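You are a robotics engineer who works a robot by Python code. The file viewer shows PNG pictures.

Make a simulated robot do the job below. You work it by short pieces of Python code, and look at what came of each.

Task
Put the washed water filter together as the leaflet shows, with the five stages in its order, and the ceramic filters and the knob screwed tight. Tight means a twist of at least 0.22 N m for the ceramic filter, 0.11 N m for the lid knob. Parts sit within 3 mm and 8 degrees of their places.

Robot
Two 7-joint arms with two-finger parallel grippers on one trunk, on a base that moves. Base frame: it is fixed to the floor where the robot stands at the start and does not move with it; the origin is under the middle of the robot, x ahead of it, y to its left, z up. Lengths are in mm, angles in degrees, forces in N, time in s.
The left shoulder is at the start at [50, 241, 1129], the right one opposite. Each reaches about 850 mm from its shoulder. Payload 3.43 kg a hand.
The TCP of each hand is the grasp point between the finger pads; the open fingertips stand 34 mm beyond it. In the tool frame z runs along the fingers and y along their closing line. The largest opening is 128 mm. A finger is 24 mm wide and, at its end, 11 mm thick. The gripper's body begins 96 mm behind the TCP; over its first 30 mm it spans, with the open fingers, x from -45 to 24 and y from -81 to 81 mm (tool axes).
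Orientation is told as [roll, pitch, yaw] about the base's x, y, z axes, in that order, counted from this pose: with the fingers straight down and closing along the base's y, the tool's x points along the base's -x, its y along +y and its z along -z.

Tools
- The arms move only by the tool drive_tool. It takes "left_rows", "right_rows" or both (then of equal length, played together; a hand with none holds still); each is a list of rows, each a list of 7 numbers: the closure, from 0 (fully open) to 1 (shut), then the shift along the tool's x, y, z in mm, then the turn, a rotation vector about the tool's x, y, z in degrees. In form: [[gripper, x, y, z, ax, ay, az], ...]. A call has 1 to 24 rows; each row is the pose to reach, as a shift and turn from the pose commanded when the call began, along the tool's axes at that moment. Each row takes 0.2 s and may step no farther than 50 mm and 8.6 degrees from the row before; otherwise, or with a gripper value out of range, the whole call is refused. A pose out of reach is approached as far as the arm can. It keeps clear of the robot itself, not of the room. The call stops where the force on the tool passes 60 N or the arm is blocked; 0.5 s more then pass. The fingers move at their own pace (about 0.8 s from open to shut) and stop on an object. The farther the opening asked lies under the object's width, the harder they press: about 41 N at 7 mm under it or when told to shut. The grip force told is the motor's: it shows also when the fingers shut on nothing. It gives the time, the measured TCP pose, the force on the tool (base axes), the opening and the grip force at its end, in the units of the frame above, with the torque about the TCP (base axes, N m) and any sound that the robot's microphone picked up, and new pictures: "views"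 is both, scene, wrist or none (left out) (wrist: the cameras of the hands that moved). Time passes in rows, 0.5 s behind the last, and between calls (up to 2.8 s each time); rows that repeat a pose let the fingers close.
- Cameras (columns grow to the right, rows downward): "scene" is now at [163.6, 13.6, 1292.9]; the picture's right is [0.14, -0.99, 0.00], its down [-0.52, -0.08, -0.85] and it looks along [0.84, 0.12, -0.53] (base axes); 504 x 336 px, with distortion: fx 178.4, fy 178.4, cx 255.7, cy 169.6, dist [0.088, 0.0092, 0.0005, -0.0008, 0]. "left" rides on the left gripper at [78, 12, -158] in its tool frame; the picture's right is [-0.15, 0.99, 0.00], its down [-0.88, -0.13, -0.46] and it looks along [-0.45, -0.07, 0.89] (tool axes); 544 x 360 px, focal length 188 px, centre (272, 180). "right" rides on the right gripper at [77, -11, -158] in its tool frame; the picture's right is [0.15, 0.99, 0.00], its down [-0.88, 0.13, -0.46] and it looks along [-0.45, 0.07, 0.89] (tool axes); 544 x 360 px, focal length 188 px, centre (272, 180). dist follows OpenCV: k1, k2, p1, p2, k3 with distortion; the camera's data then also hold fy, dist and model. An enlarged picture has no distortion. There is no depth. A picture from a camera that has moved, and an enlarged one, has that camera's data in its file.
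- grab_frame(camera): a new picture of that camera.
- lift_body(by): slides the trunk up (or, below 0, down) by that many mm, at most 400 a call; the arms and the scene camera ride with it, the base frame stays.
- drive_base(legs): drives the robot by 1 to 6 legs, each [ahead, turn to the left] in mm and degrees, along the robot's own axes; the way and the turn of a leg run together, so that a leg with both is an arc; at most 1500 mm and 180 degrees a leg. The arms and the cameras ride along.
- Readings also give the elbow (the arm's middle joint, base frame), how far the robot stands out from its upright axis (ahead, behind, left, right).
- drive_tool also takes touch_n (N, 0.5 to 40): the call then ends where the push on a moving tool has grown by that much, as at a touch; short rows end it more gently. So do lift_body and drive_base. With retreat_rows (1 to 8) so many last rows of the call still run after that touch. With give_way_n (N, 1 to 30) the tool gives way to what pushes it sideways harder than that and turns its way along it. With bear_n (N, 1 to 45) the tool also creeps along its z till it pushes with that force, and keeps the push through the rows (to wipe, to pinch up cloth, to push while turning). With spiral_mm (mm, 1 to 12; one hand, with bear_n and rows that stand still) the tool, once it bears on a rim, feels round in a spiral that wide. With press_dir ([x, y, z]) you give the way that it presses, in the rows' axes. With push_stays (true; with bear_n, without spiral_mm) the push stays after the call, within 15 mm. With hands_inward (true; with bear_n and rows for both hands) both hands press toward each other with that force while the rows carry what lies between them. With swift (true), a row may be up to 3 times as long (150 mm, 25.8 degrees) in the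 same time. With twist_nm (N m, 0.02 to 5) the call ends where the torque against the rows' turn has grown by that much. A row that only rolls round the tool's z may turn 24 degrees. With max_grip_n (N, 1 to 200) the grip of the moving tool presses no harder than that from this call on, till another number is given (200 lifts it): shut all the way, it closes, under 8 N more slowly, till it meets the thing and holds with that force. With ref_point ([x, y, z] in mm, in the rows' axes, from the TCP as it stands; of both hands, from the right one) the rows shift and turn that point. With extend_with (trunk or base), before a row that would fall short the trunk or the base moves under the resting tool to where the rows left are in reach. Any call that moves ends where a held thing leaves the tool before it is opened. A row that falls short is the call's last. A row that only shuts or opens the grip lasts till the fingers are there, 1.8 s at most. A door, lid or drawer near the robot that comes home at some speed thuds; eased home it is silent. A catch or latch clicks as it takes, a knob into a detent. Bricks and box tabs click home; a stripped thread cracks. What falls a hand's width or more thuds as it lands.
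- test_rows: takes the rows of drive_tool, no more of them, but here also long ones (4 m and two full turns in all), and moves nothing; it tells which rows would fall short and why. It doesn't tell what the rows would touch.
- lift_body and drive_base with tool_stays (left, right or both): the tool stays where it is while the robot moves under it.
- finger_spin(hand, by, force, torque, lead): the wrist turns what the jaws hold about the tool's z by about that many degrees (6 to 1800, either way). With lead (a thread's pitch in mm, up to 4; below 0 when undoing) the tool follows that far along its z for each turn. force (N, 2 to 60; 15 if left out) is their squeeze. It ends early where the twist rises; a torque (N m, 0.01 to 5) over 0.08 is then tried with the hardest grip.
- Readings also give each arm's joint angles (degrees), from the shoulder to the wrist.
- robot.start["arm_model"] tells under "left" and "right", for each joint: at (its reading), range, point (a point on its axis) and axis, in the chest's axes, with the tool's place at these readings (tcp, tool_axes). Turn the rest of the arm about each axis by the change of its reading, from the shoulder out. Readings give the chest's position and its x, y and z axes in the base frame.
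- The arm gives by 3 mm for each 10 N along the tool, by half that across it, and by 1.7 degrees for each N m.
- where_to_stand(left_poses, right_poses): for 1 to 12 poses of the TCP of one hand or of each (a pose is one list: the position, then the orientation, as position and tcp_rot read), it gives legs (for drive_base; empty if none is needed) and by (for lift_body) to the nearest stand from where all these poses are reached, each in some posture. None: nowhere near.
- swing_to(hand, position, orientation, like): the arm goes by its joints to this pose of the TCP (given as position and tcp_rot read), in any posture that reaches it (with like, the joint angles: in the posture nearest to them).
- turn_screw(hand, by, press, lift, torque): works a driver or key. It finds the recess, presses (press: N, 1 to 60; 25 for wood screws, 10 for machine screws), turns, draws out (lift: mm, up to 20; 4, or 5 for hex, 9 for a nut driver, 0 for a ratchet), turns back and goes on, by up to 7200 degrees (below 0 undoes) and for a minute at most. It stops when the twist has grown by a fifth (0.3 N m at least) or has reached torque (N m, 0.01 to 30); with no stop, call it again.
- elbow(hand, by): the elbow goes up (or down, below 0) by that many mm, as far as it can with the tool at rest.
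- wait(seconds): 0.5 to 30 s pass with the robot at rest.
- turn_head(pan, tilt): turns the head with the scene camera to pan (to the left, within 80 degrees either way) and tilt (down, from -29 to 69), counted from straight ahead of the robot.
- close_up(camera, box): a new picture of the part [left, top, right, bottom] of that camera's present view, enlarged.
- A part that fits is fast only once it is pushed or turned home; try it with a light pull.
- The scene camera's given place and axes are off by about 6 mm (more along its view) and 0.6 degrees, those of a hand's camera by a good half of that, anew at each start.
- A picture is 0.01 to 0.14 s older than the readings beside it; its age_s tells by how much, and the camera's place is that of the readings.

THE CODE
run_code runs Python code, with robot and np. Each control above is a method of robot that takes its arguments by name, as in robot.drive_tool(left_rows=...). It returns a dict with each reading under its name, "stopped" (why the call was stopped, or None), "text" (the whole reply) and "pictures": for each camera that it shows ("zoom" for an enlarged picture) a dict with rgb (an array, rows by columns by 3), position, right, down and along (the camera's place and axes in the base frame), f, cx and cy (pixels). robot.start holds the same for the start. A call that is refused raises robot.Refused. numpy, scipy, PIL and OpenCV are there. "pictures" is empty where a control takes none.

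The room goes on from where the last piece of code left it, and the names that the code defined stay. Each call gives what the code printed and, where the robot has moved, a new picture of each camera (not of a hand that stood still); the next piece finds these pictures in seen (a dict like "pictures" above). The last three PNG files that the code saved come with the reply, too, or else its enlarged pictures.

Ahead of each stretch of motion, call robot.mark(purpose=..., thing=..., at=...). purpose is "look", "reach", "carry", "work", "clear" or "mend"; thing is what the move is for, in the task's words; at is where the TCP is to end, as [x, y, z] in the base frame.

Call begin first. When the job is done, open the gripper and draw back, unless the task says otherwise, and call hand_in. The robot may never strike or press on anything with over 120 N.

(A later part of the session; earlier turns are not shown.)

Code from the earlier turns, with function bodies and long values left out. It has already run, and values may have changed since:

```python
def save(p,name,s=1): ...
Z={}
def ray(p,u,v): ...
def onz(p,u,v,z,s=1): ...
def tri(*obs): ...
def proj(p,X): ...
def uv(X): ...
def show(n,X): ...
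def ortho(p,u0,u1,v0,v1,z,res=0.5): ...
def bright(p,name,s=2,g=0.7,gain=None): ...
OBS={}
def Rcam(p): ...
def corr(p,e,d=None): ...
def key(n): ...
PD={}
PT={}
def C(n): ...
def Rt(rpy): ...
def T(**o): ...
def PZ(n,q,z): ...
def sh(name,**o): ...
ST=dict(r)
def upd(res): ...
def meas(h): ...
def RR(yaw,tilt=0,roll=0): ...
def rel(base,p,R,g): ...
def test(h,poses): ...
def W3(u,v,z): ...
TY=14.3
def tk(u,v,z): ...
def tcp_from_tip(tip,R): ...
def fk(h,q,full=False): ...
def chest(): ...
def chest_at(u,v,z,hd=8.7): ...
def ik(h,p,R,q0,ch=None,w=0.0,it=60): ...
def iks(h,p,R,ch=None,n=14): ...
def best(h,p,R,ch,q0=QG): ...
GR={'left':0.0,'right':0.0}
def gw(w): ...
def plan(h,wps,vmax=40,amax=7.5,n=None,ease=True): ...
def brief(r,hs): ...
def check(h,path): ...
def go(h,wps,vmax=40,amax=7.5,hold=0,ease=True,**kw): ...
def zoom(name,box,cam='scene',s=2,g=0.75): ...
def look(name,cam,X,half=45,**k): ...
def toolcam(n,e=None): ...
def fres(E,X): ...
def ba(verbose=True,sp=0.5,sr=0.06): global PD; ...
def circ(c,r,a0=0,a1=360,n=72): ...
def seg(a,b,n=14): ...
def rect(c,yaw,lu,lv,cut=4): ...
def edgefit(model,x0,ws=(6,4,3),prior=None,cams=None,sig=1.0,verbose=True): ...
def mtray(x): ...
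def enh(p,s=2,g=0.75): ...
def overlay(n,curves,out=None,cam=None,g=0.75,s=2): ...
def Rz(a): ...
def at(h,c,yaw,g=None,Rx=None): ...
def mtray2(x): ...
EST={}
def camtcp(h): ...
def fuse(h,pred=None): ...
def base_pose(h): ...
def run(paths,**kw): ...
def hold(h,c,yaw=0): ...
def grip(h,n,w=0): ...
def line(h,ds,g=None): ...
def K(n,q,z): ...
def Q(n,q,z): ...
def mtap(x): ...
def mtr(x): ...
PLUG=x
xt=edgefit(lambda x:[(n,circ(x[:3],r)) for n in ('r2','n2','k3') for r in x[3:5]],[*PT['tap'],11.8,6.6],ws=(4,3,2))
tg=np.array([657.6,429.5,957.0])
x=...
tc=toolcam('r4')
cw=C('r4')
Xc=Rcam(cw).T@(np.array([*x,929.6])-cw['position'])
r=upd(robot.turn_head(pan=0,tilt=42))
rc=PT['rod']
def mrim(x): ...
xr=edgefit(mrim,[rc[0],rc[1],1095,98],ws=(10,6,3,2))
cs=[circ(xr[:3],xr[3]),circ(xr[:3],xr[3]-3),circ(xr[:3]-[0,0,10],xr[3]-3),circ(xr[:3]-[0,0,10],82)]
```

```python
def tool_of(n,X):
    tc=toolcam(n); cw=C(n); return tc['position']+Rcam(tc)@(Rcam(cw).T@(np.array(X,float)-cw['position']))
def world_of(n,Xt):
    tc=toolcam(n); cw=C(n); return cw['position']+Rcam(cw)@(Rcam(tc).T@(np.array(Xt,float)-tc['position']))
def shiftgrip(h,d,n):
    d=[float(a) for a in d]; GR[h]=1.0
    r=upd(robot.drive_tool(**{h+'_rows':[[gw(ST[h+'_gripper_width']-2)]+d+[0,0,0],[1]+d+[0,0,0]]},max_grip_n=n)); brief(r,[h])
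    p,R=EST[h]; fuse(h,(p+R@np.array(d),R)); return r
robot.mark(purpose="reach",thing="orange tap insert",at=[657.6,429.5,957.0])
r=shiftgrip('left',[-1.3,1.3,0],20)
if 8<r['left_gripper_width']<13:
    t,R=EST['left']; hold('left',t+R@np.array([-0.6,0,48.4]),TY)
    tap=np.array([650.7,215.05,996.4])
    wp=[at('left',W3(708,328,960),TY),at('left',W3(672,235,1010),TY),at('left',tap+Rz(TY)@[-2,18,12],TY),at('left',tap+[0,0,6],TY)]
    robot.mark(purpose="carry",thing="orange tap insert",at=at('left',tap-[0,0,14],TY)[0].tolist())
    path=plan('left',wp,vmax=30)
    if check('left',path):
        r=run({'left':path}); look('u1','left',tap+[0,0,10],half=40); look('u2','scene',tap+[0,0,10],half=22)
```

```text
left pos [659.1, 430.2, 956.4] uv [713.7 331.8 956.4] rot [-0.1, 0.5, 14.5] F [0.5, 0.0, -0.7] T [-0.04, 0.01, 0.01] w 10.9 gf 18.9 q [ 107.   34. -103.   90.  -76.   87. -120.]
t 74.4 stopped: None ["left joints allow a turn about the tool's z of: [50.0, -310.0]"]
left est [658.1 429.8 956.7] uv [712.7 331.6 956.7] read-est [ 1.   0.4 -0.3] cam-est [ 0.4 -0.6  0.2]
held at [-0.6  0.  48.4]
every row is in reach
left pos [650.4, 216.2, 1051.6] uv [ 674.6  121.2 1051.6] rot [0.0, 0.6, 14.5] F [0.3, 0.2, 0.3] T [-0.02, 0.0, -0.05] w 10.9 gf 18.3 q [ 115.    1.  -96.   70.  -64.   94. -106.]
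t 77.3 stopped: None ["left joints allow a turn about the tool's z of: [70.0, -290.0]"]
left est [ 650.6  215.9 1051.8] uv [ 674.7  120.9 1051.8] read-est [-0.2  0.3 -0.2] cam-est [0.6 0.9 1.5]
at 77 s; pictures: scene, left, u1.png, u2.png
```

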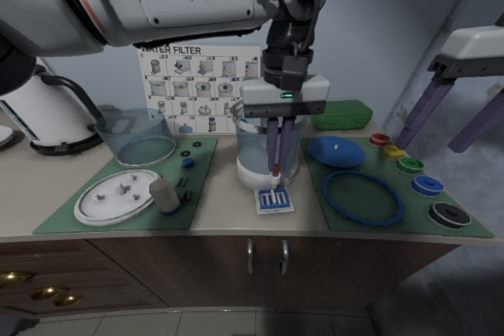

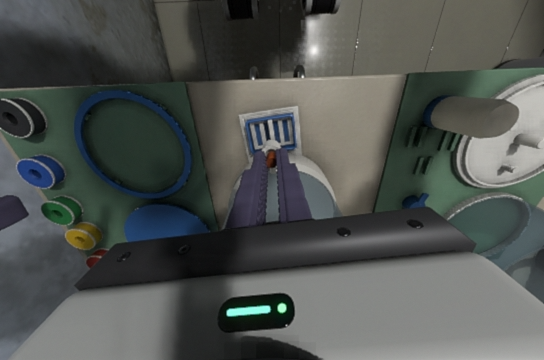

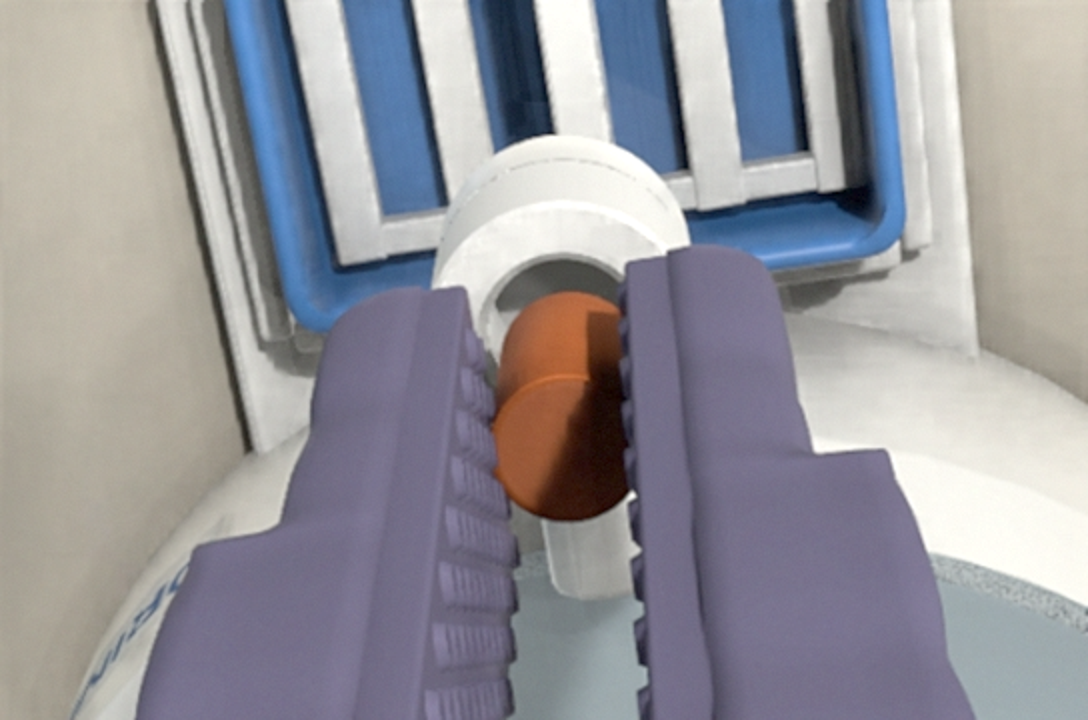

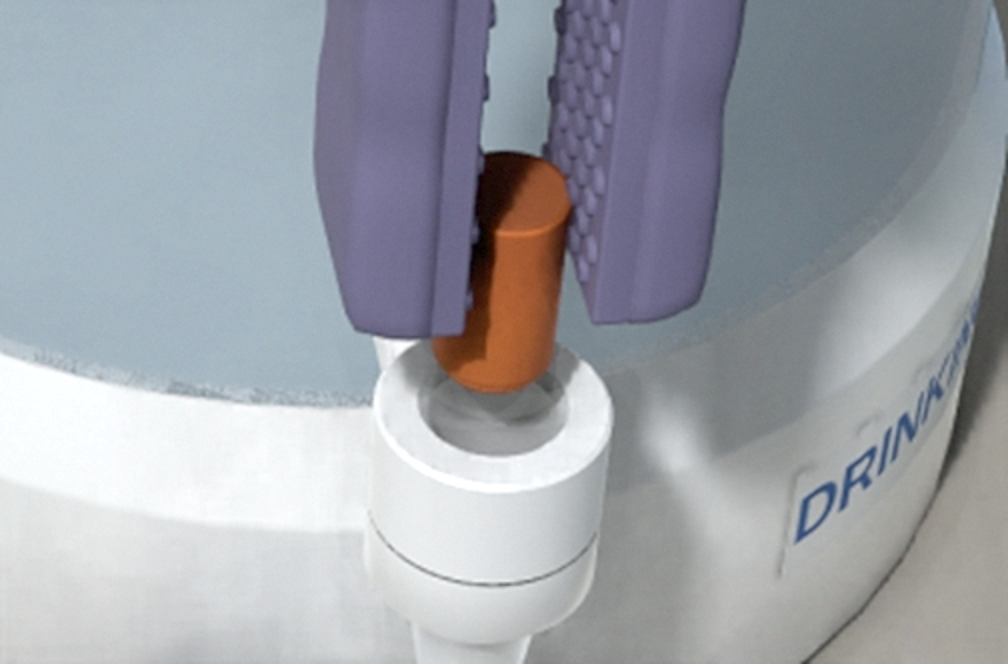

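```python
def shifted(n,d):
    p=dict(C(n)); p['position']=p['position']+np.array(d,float); return p
a=edgefit(lambda x:[('u1',circ([x[0],x[1],996.4],11.7,140,260)),('u1',circ([x[0],x[1],995.2],6.6,150,260))],tap[:2],ws=(8,4,2))
b=edgefit(lambda x:[('u2',circ([x[0],x[1],996.4],11.7,110,290)),('u2',circ([x[0],x[1],996.4],7.6,120,280))],tap[:2],ws=(8,4,2))
cams={'u1':shifted('u1',[*(tap[:2]-a),0]),'u2':shifted('u2',[*(tap[:2]-b),0])}
def mp(x): return [('u1',circ(x[:3],5.9,140,260)),('u2',circ(x[:3],5.9,120,280)),('u1',circ([x[3],x[4],x[2]+22],5.9,-60,80)),('u2',circ([x[3],x[4],x[2]+22],5.9,-60,60))]
x=edgefit(mp,[*tap[:2],1003.5,*tap[:2]],ws=(10,5,2),cams=cams); print('offset',x[:3]-tap,x[3:]-tap[:2])
for n in cams: overlay(n,[circ(tap,11.7),circ(tap,7.6),circ(x[:3],5.9,n=30),circ([x[3],x[4],x[2]+22],5.9,n=30)],'o_'+n+'.png',cam=cams[n])
```

```text
fit [652.19 215.55] med res 0.35
fit [651.31 214.69] med res 0.33
fit [ 650.45  216.34 1003.36  650.24  216.14] med res 0.27
offset [-0.25  1.29  6.96] [-0.46  1.09]
at 77 s; pictures: o_u1.png, o_u2.png
```

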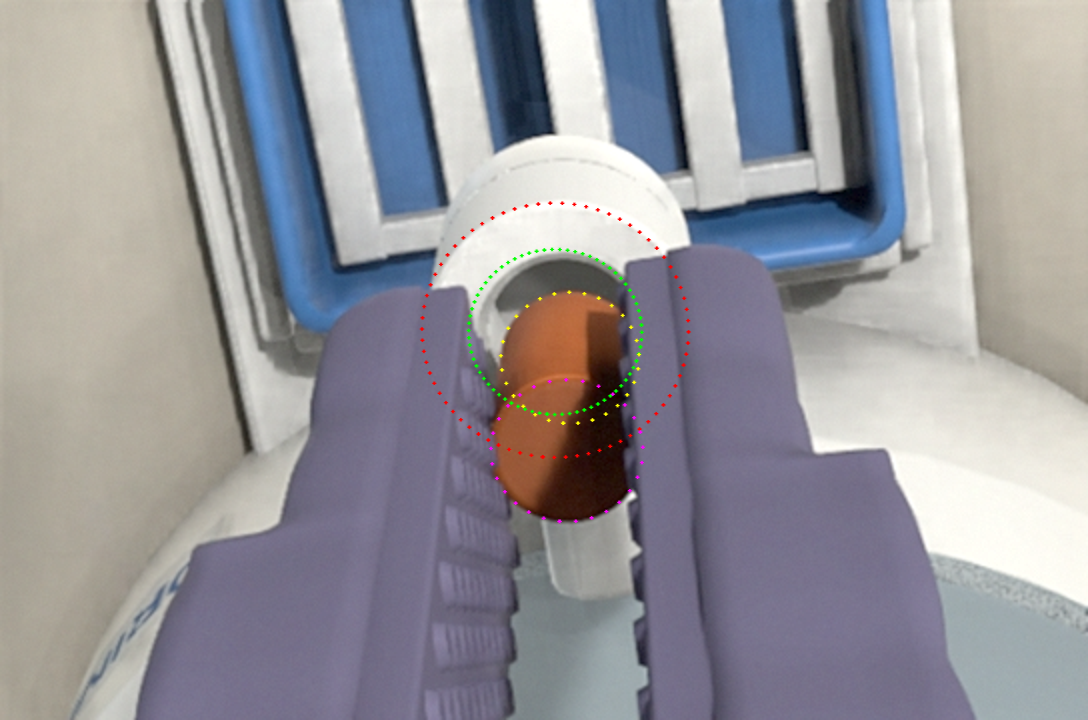

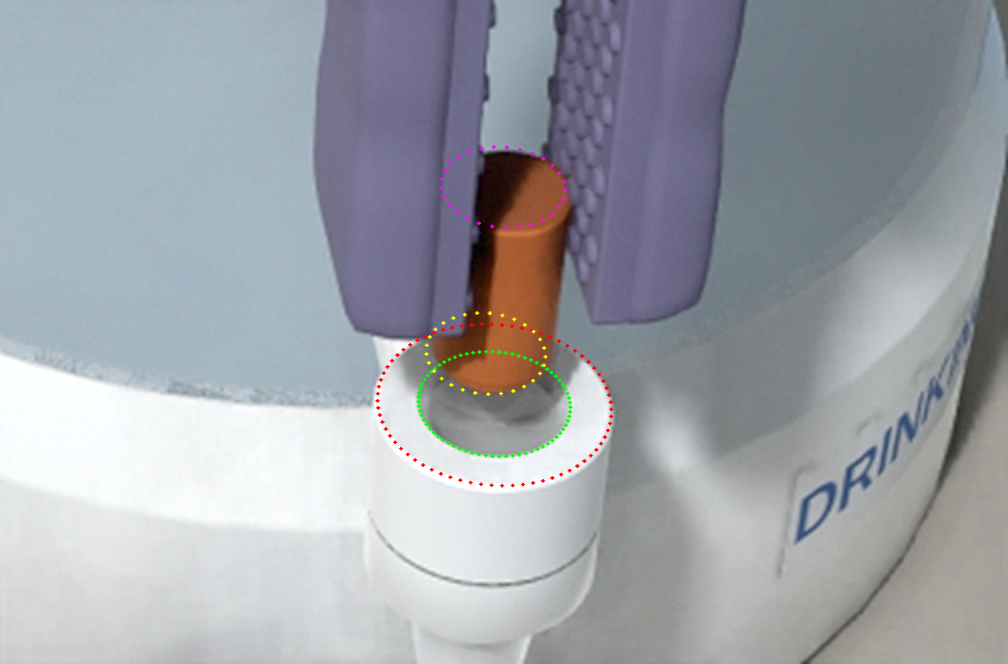

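```python
robot.mark(purpose="work",thing="orange tap insert",at=[650.7,215,1031])
c=np.array([0.3,-0.8,0]); z0=EST['left'][0][2]
r=run({'left':line('left',[c+[0,0,-z] for z in (2,5,8,12,16,19,21,23)])},touch_n=6)
print('sank',z0-EST['left'][0][2])
look('u3','left',tap+[0,0,5],half=40); look('u4','scene',tap+[0,0,5],half=22)
```

```text
left pos [650.4, 216.0, 1030.7] uv [ 674.6  121.  1030.7] rot [-0.3, 0.2, 14.4] F [0.2, 0.1, 4.5] T [-0.01, -0.02, 0.01] w 10.9 gf 18.1 q [ 113.    1.  -97.   72.  -65.   92. -105.]
t 79.2 stopped: None ["left joints allow a turn about the tool's z of: [70.0, -280.0]"]
left est [ 650.8  215.6 1030.1] uv [ 674.9  120.6 1030.1] read-est [-0.4  0.4  0.6] cam-est [0.2 0.5 1.1]
sank 21.754989368727138
at 79 s; pictures: scene, left, u3.png, u4.png
```

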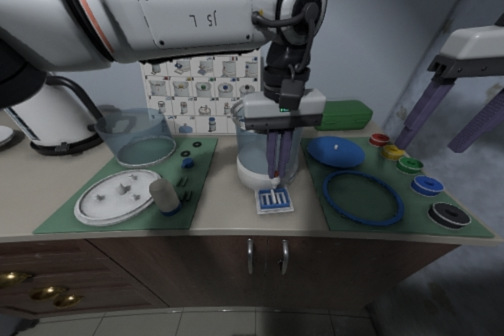

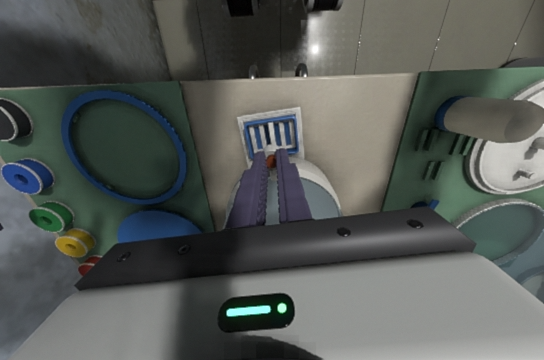

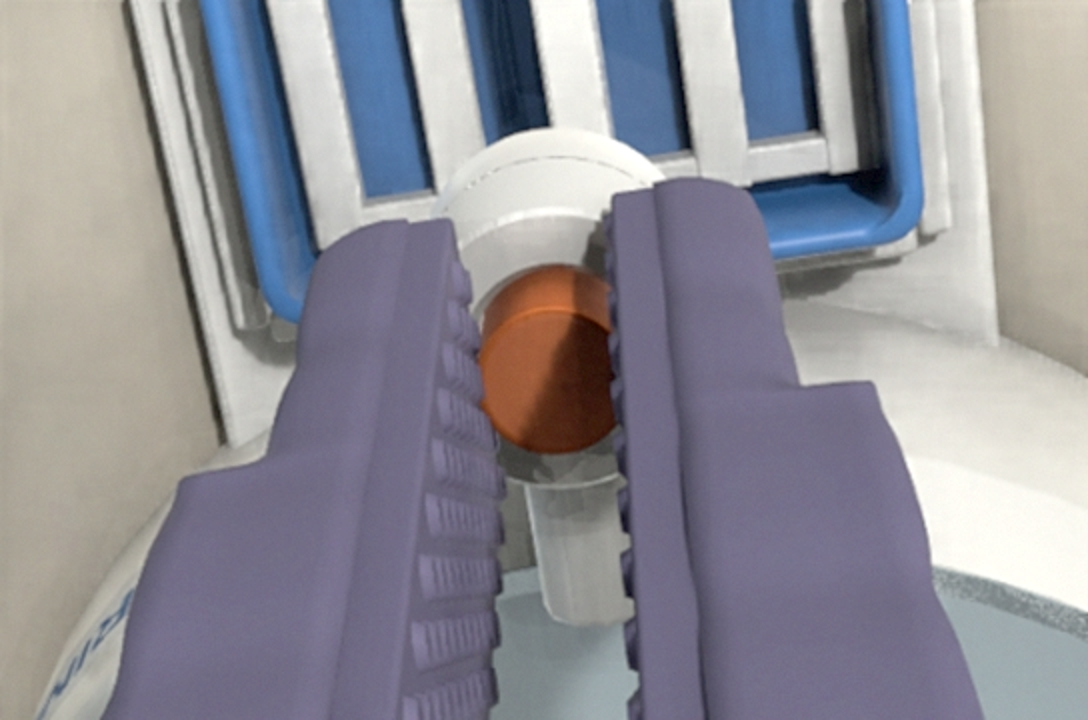

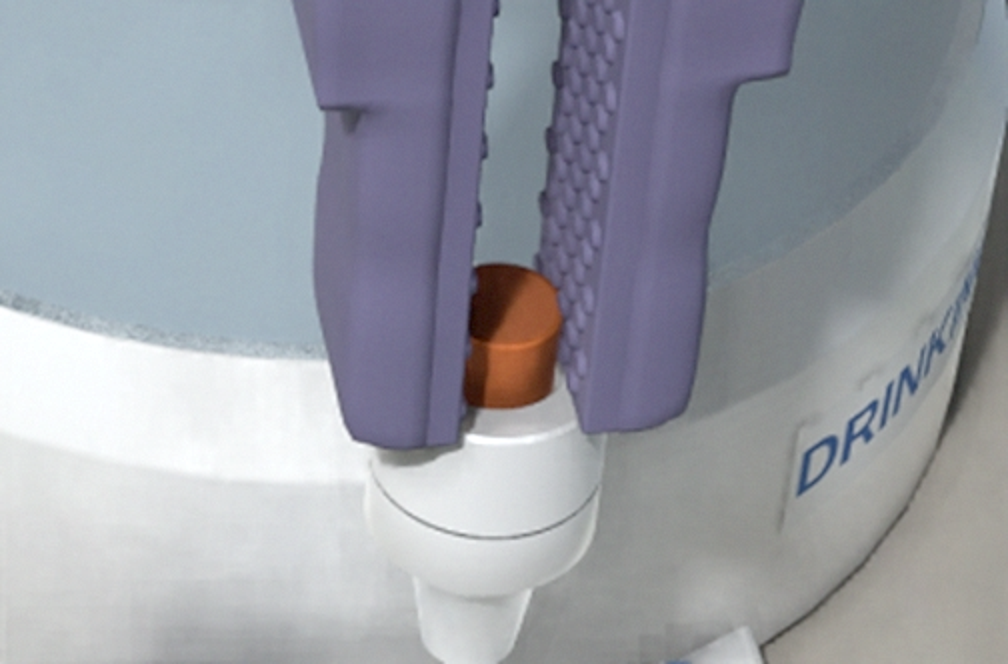

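```python
X=sh('cap top',i1=(388,432),h2=(429,435),f1=(543,208),b1=(729,308),fl=(488,316),m1=(520,240))
sh('lever tip L',i1=(287,524),h2=(439,391),fl=(501,266),f1=(491,242))
sh('lever tip R',i1=(337,535),h2=(423,391),fl=(482,266),f1=(519,248))
sh('lever root L',i1=(343,457),h2=(439,423),fl=(500,303))
sh('lever root R',i1=(385,463),h2=(421,423),fl=(480,303))
look('v1','left',X,half=50)
def mc(x): return [('i1',circ(x[:3],x[3],-70,110)),('h2',circ(x[:3],x[3],-90,90)),('fl',circ(x[:3],x[3],-90,90)),('i1',circ([x[0],x[1],x[4]],x[3],210,280)),('f1',circ(x[:3],x[3],-70,110)),('f1',circ([x[0],x[1],x[4]],x[3],200,280))]
xc=edgefit(mc,[X[0],X[1],X[2]-1,15,908],ws=(6,4,2)); overlay('i1',[circ(xc[:3],xc[3]),circ([xc[0],xc[1],xc[4]],xc[3])],'o1.png')
```

```text
cap top [749.2 489.1 926.9] uv [811.3 377.2 926.9] [0.4, 0.5, 0.6, 0.7, 0.4, 0.9]
lever tip L [718.9 496.6 929.1] uv [782.4 389.  929.1] [0.4, 0.2, 0.1, 0.3]
lever tip R [719.5 486.4 927.1] uv [781.5 378.8 927.1] [0.2, 0.1, 0.2, 0.3]
lever root L [741.  495.9 926.8] uv [804.2 385.1 926.8] [0.2, 0.2, 0.3]
lever root R [740.1 484.8 928.3] uv [801.7 374.3 928.3] [0.8, 0.4, 0.4]
fit [748.03 489.03 927.83  14.51 907.74] med res 0.26
at 79 s; pictures: v1.png, o1.png
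```

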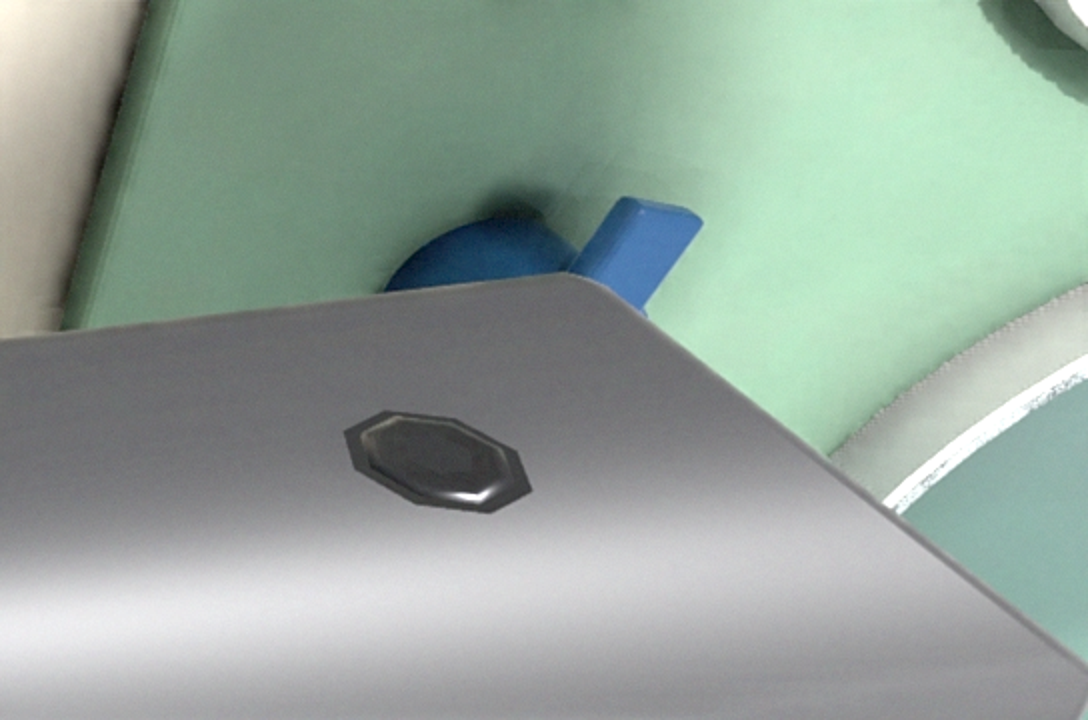

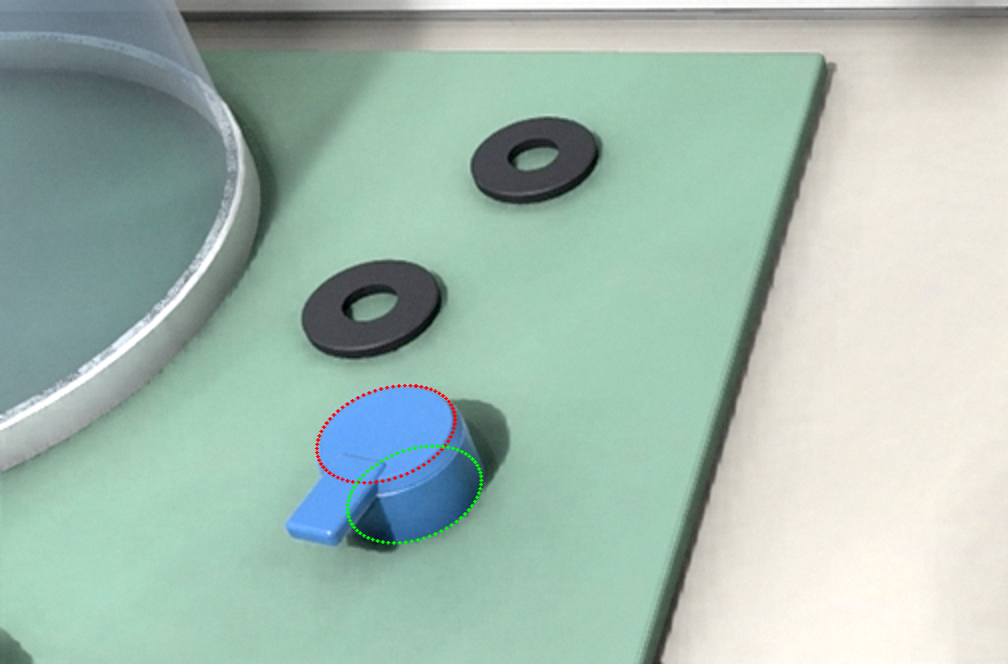

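```python
p,R0=base_pose('left'); cap=np.array([748.0,489.0,908])
robot.mark(purpose="clear",thing="orange tap insert",at=(p+[0,0,30]).tolist())
GR['left']=gw(24); r=upd(robot.drive_tool(left_rows=[[GR['left'],0,0,0,0,0,0]]))
look('u5','scene',tap+[0,0,5],half=22)
robot.mark(purpose="reach",thing="blue tap cap",at=[748,489,946.5])
wp=[(p+[-2,3,22],R0,gw(24)),(W3(680,250,1060),RR(8),gw(40)),(W3(770,365,1030),RR(-2),gw(48)),(cap+[-2,0,85],RR(-4.5),gw(48))]
path=plan('left',wp,vmax=40)
if check('left',path):
    r=run({'left':path}); look('v2','left',cap+[0,0,15],half=45); look('u6','scene',tap+[0,0,5],half=22)
```

```text
every row is in reach
left pos [747.4, 490.1, 990.0] uv [809.7 378.5 990. ] rot [0.2, 0.0, -4.3] F [0.4, -0.3, -0.4] T [0.04, -0.01, -0.02] w 48.0 gf 0.1 q [ 105.   25. -100.   58.  -77.   94. -160.]
t 83.3 stopped: None ["left joints allow a turn about the tool's z of: [10.0, -340.0]"]
left est [746.9 489.3 991.8] uv [809.  377.8 991.8] read-est [ 0.5  0.8 -1.8] cam-est [ 0.7 -0.2 -0.1]
at 83 s; pictures: scene, left, u5.png, v2.png, u6.png
```

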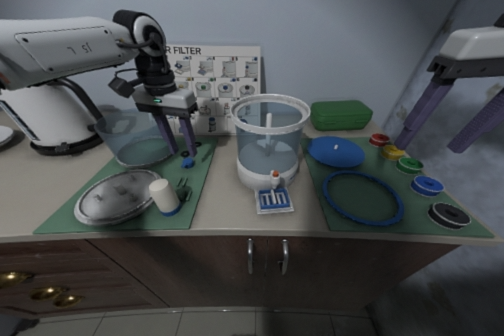

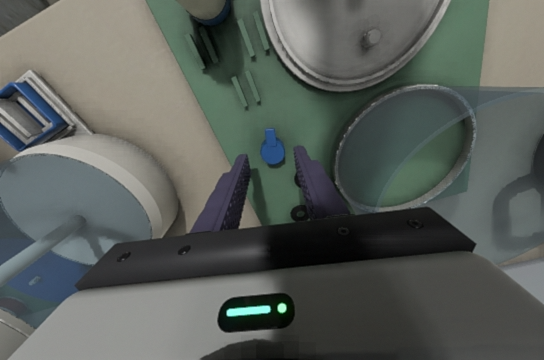

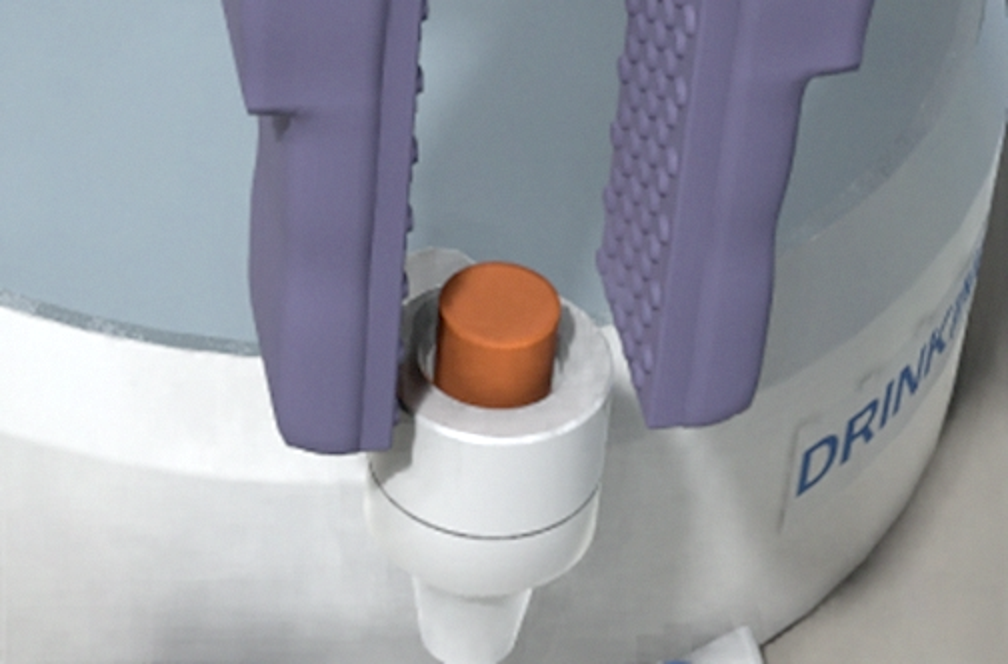

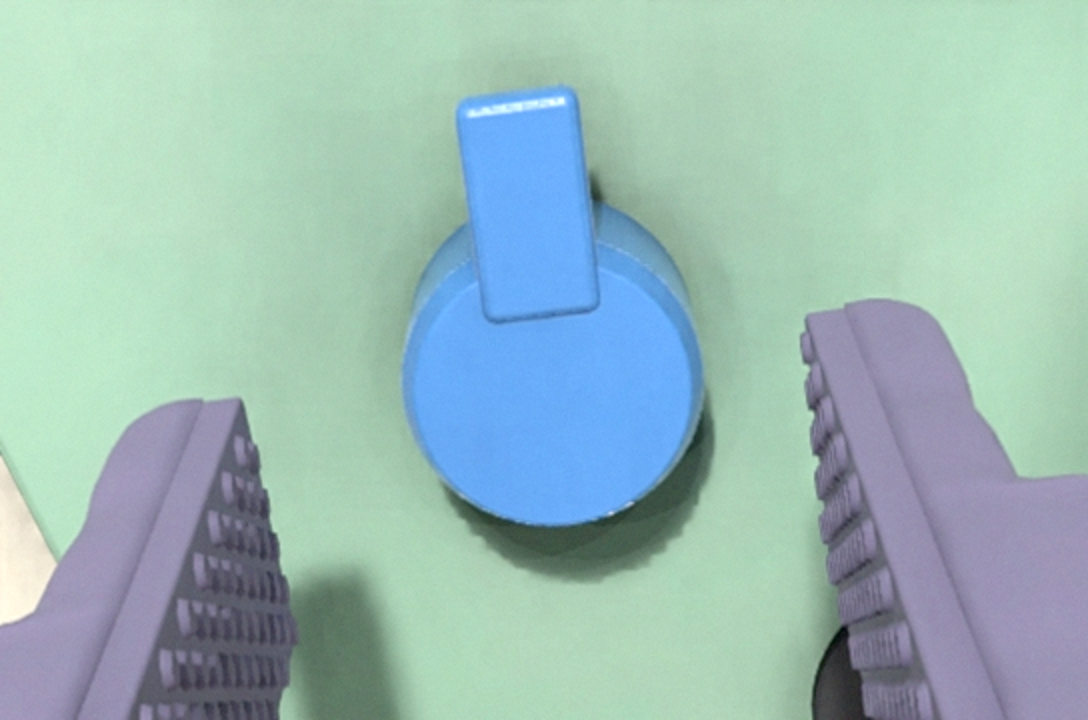

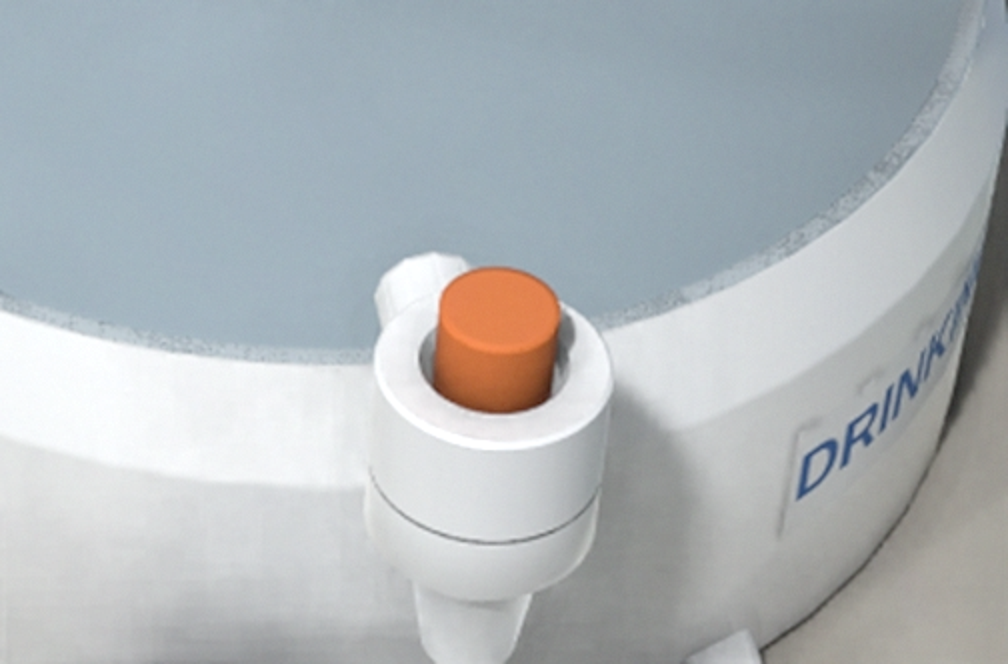

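```python
x=edgefit(lambda x:[('v2',circ([x[0],x[1],x[3]],x[2],-100,100)),('i1',circ([x[0],x[1],x[3]],x[2],-70,60))],[748,489,15,926],ws=(8,4,2),prior=[9,9,3,0.5])
a=PZ('v2',(517,103),928); b=PZ('v2',(541,314),928); yawc=np.degrees(np.arctan2(*(b-a)[[1,0]])); print(a,b,yawc, np.degrees(np.arctan2(x[1]-a[1],x[0]-a[0])))
ct=tool_of('v2',[x[0],x[1],928]); t,R=EST['left']; capw=t+R@ct; print(ct,capw)
yawc=(yawc+np.degrees(np.arctan2(x[1]-a[1],x[0]-a[0])))/2
tg=np.array([capw[0],capw[1],946.5])
r=go('left',[(tg,RR(yawc),gw(44))],vmax=22)
look('v3','left',cap+[0,0,15],half=45)
x2=edgefit(lambda x:[('v3',circ([x[0],x[1],926],x[2],-100,100))],x[:3],ws=(8,4,2),prior=[9,9,0.2]); ct=tool_of('v3',[x2[0],x2[1],908]); print(ct)
r=shiftgrip('left',[0,ct[1],0],35)
if 26<r['left_gripper_width']<33:
    t,R=EST['left']; hold('left',t+R@np.array([ct[0],0,ct[2]]),yawc)
    wp=[at('left',W3(800,372,945),yawc),at('left',W3(700,270,1010),6),at('left',W3(672,190,1018),12),at('left',tap+[0,0,14],TY)]
    robot.mark(purpose="carry",thing="blue tap cap",at=at('left',tap-[0,0,8],TY)[0].tolist())
    path=plan('left',wp,vmax=35)
    if check('left',path):
        r=run({'left':path}); look('v4','left',tap+[0,0,15],half=45); look('v5','scene',tap+[0,0,12],half=24)
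```

```text
fit [750.71 489.28  14.6  925.56] med res 0.43
[720.78 493.03 928.  ] [741.55 490.54 928.  ] -6.837683579316682 -7.156416462534087
[-2.89  0.24 63.77] [749.84 489.43 928.08]
left pos [748.6, 489.2, 945.3] uv [810.7 377.4 945.3] rot [-0.1, 0.0, -7.1] F [-0.8, -0.7, -0.5] T [0.0, 0.02, -0.02] w 44.7 gf 0.1 q [ 101.   26. -101.   60.  -78.   90. -163.]
t 84.7 stopped: None ["left joints allow a turn about the tool's z of: [10.0, -340.0]"]
left est [749.5 489.3 945.8] uv [811.6 377.4 945.8] read-est [-0.9 -0.1 -0.5] cam-est [ 0.2 -0.1 -0.4]
fit [749.37 489.94  15.26] med res 0.25
[ 0.52  0.72 37.41]
left pos [748.9, 490.0, 945.8] uv [811.1 378.2 945.8] rot [-0.1, -0.1, -7.1] F [0.6, 0.9, 0.3] T [0.0, -0.01, -0.02] w 30.2 gf 31.9 q [ 101.   26. -101.   60.  -79.   90. -163.]
t 86.5 stopped: None ["left joints allow a turn about the tool's z of: [10.0, -340.0]"]
left est [749.  490.1 945.8] uv [811.3 378.3 945.8] read-est [-0.1 -0.1  0. ] cam-est [-0.6  0.2 -0.1]
held at [ 0.5  0.  37.4]
every row is in reach
left pos [650.8, 216.1, 1048.2] uv [ 675.   121.1 1048.2] rot [0.1, 0.0, 14.1] F [-0.5, 0.8, -0.8] T [0.0, -0.01, 0.01] w 30.2 gf 32.4 q [ 114.    1.  -95.   70.  -66.   94. -106.]
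t 89.8 stopped: None ["left joints allow a turn about the tool's z of: [70.0, -290.0]"]
left est [ 651.3  216.2 1048.3] uv [ 675.5  121.  1048.3] read-est [-0.5 -0.1 -0.1] cam-est [0.6 1.3 0.8]
at 90 s; pictures: scene, left, v3.png, v4.png, v5.png
```

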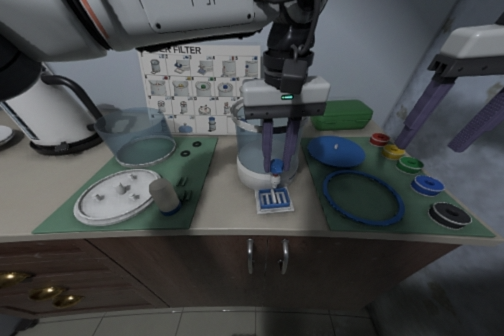

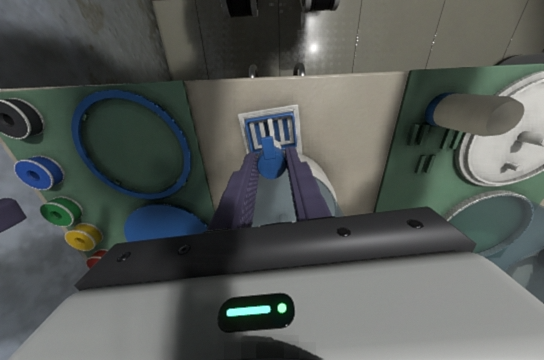

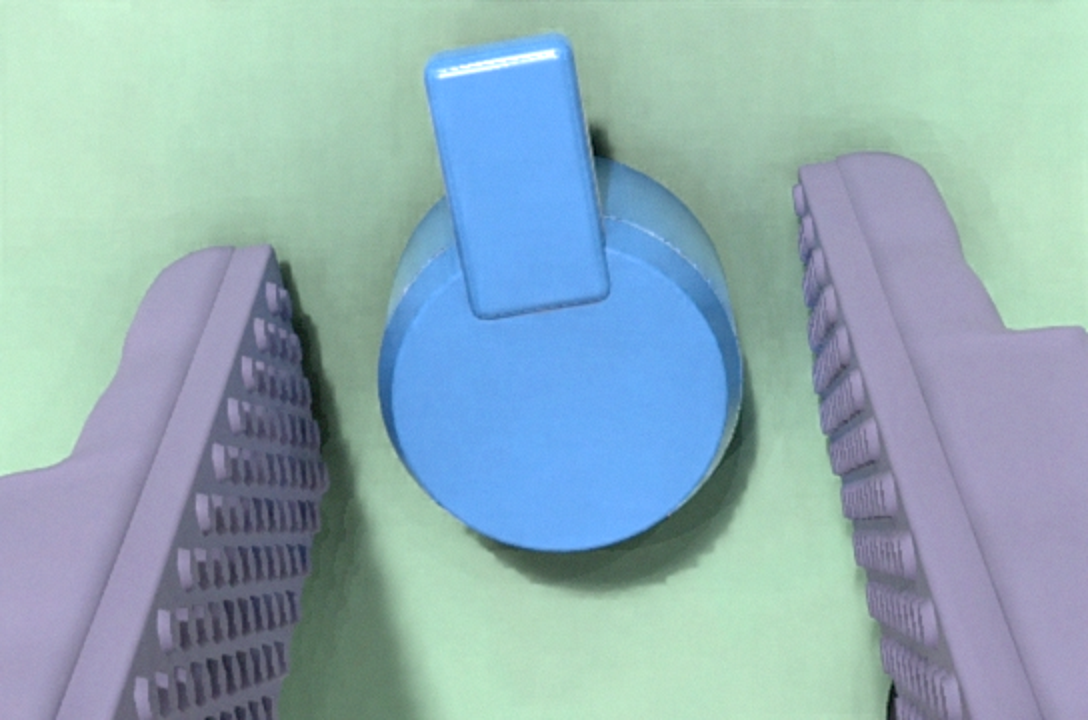

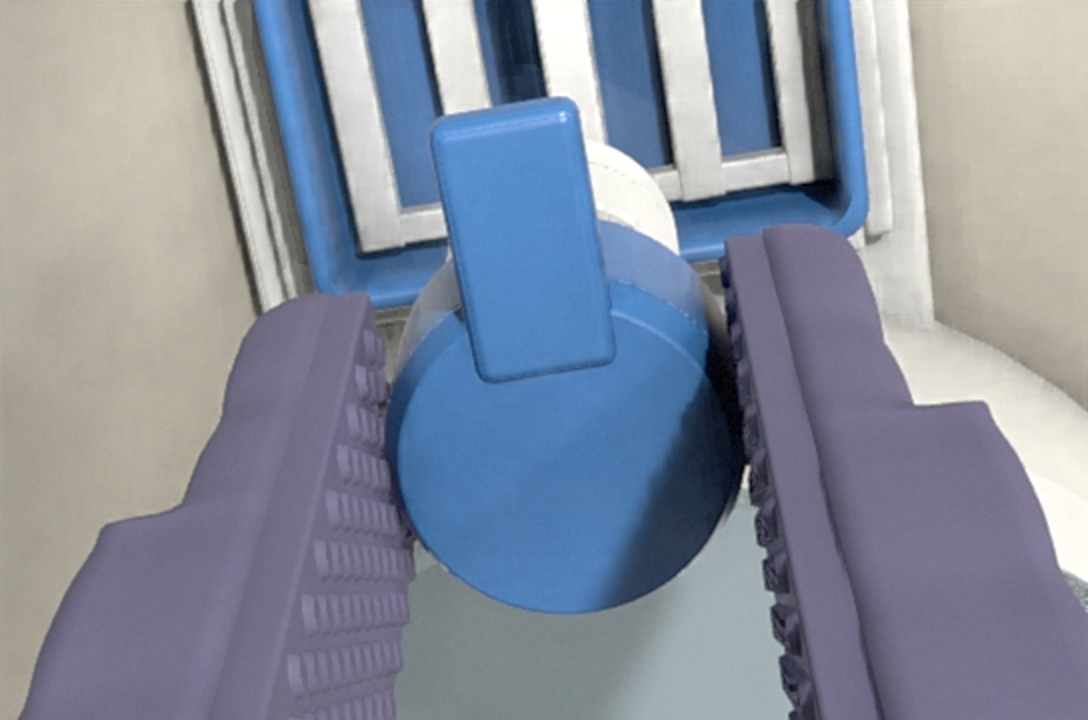

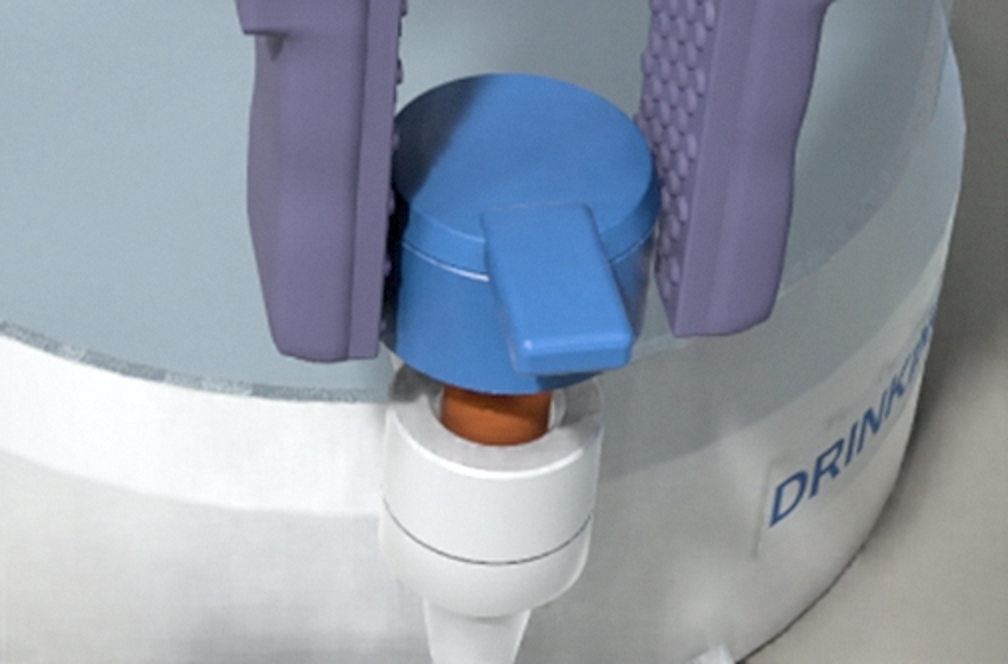

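```python
robot.mark(purpose="work",thing="blue tap cap",at=[650.7,215,1026])
c=np.array([-0.3,-0.9,0]); z0=EST['left'][0][2]
r=run({'left':line('left',[c+[0,0,-z] for z in (3,8,12,15,18,21,24,27,29)])},touch_n=8)
print('sank',z0-EST['left'][0][2])
look('v6','scene',tap+[0,0,5],half=24)
```

```text
left off by [-0.5 -0.4  6.9]
left pos [650.5, 214.9, 1026.2] uv [ 674.5  119.9 1026.2] rot [0.0, 0.0, 14.2] F [-1.1, 3.3, -0.7] T [-0.12, -0.03, 0.0] w 30.2 gf 32.6 q [ 112.    1.  -96.   72.  -67.   92. -105.]
t 92.1 stopped: stopped in row 9 (left hand): the force on the tool changed by as much as was asked; the commanded pose now lies on the row's line, as far along as the tool got ["left joints allow a turn about the tool's z of: [70.0, -300.0]", 'heard: snap', "stopped in row 9 (left hand): the force on the tool changed by as much as was asked; the commanded pose now lies on the row's line, as far along as the tool got"]
left est [ 651.   215.3 1026. ] uv [ 675.1  120.2 1026. ] read-est [-0.5 -0.4  0.2] cam-est [ 0.4  0.3 -0.1]
sank 22.2969455992652
at 92 s; pictures: scene, left, v6.png
```

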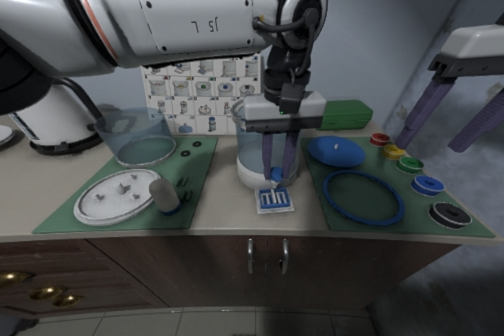

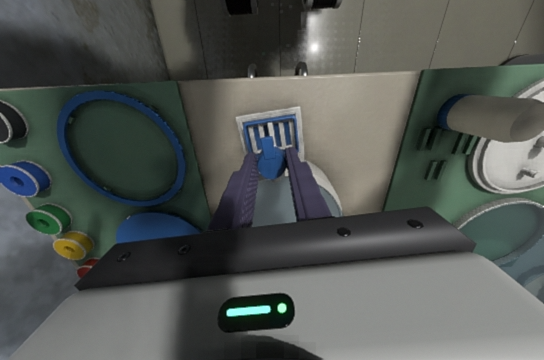

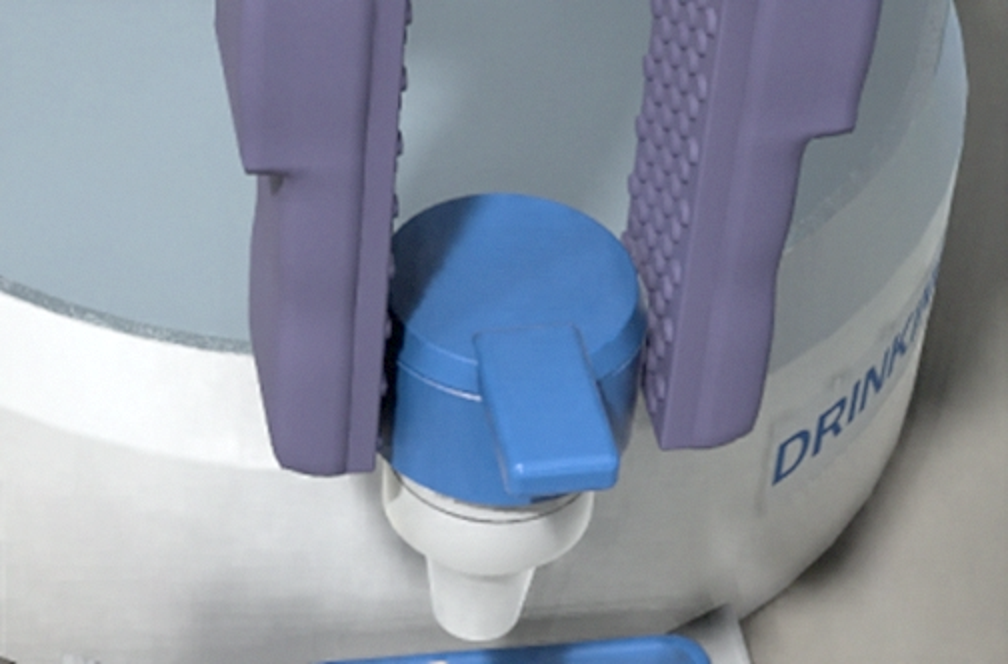

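```python
r=run({'left':line('left',[[0,0,z] for z in (0.7,1.4,2.0,2.0)])},touch_n=3)
```

```text
left off by [-0.6 -0.4 -1.8]
left pos [650.4, 214.9, 1026.2] uv [ 674.4  119.9 1026.2] rot [0.0, 0.0, 14.2] F [-1.2, 1.2, -0.9] T [-0.05, -0.01, 0.03] w 30.2 gf 32.3 q [ 112.    2.  -96.   72.  -67.   92. -105.]
t 93.4 stopped: stopped in row 4 (left hand): the force on the tool changed by as much as was asked; the commanded pose now lies on the row's line, as far along as the tool got ["left joints allow a turn about the tool's z of: [70.0, -300.0]", "stopped in row 4 (left hand): the force on the tool changed by as much as was asked; the commanded pose now lies on the row's line, as far along as the tool got"]
left est [ 650.9  215.3 1026.1] uv [ 675.   120.2 1026.1] read-est [-0.5 -0.4  0.1] cam-est [ 0.4  0.3 -0.1]
at 93 s; pictures: scene
```

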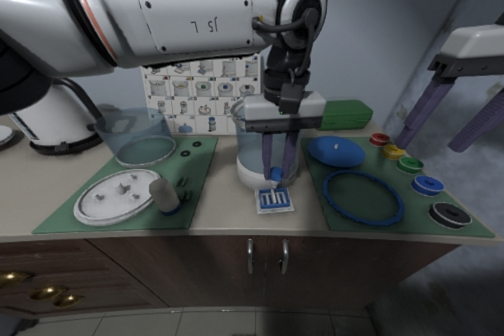

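```python
p,R0=base_pose('left')
robot.mark(purpose="clear",thing="blue tap cap",at=W3(600,470,1090).tolist())
GR['left']=gw(44); r=upd(robot.drive_tool(left_rows=[[GR['left'],0,0,0,0,0,0]]))
wp=[(p+[-3,1,28],R0,gw(44)),(W3(640,240,1085),RR(TY),gw(44)),(W3(600,470,1090),RR(TY),gw(44))]
path=plan('left',wp,vmax=45)
if check('left',path): r=run({'left':path})
look('v7','scene',tap+[0,0,-20],half=36)
robot.mark(purpose="reach",thing="red stage",at=W3(929,-261,946).tolist())
r=upd(robot.drive_base(legs=[[125,0]])); print(r['robot x, y, heading'],r['stopped']); EST.clear(); fuse('left'); fuse('right')
zoom('w0',[0,0,544,360],'right'); zoom('w1',[0,0,544,360],'left')
```

```text
every row is in reach
left pos [526.1, 551.4, 1088.8] uv [ 599.4  470.7 1088.8] rot [-0.1, -0.1, 14.1] F [-0.7, 1.0, -0.2] T [0.0, -0.01, 0.02] w 44.0 gf 0.0 q [ 122.   62.  -92.  107.  -67.  110. -125.]
t 96.7 stopped: None ["left joints allow a turn about the tool's z of: [50.0, -310.0]"]
left est [ 526.5  551.6 1089.6] uv [ 599.8  470.9 1089.6] read-est [-0.4 -0.2 -0.8] cam-est [-0.2  1.2  0. ]
[286.6, 207.0, 9.0] stopped in leg 1: the robot was blocked (base on something outside, ahead, 0.40 m up); the commanded pose is now the measured one
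left est [ 625.2  565.8 1089.3] uv [ 699.5  470.9 1089.3] read-est [-1.  -0.5 -1.1] cam-est [0.7 0.4 0.8]
right est [ 804.2  -55.1 1089.4] uv [ 788.1 -169.3 1089.4] read-est [-0.8  0.5 -0.5] cam-est [ 0.6 -0.4  0.4]
at 104 s; pictures: scene, right, left, v7.png, w0.png, w1.png
```

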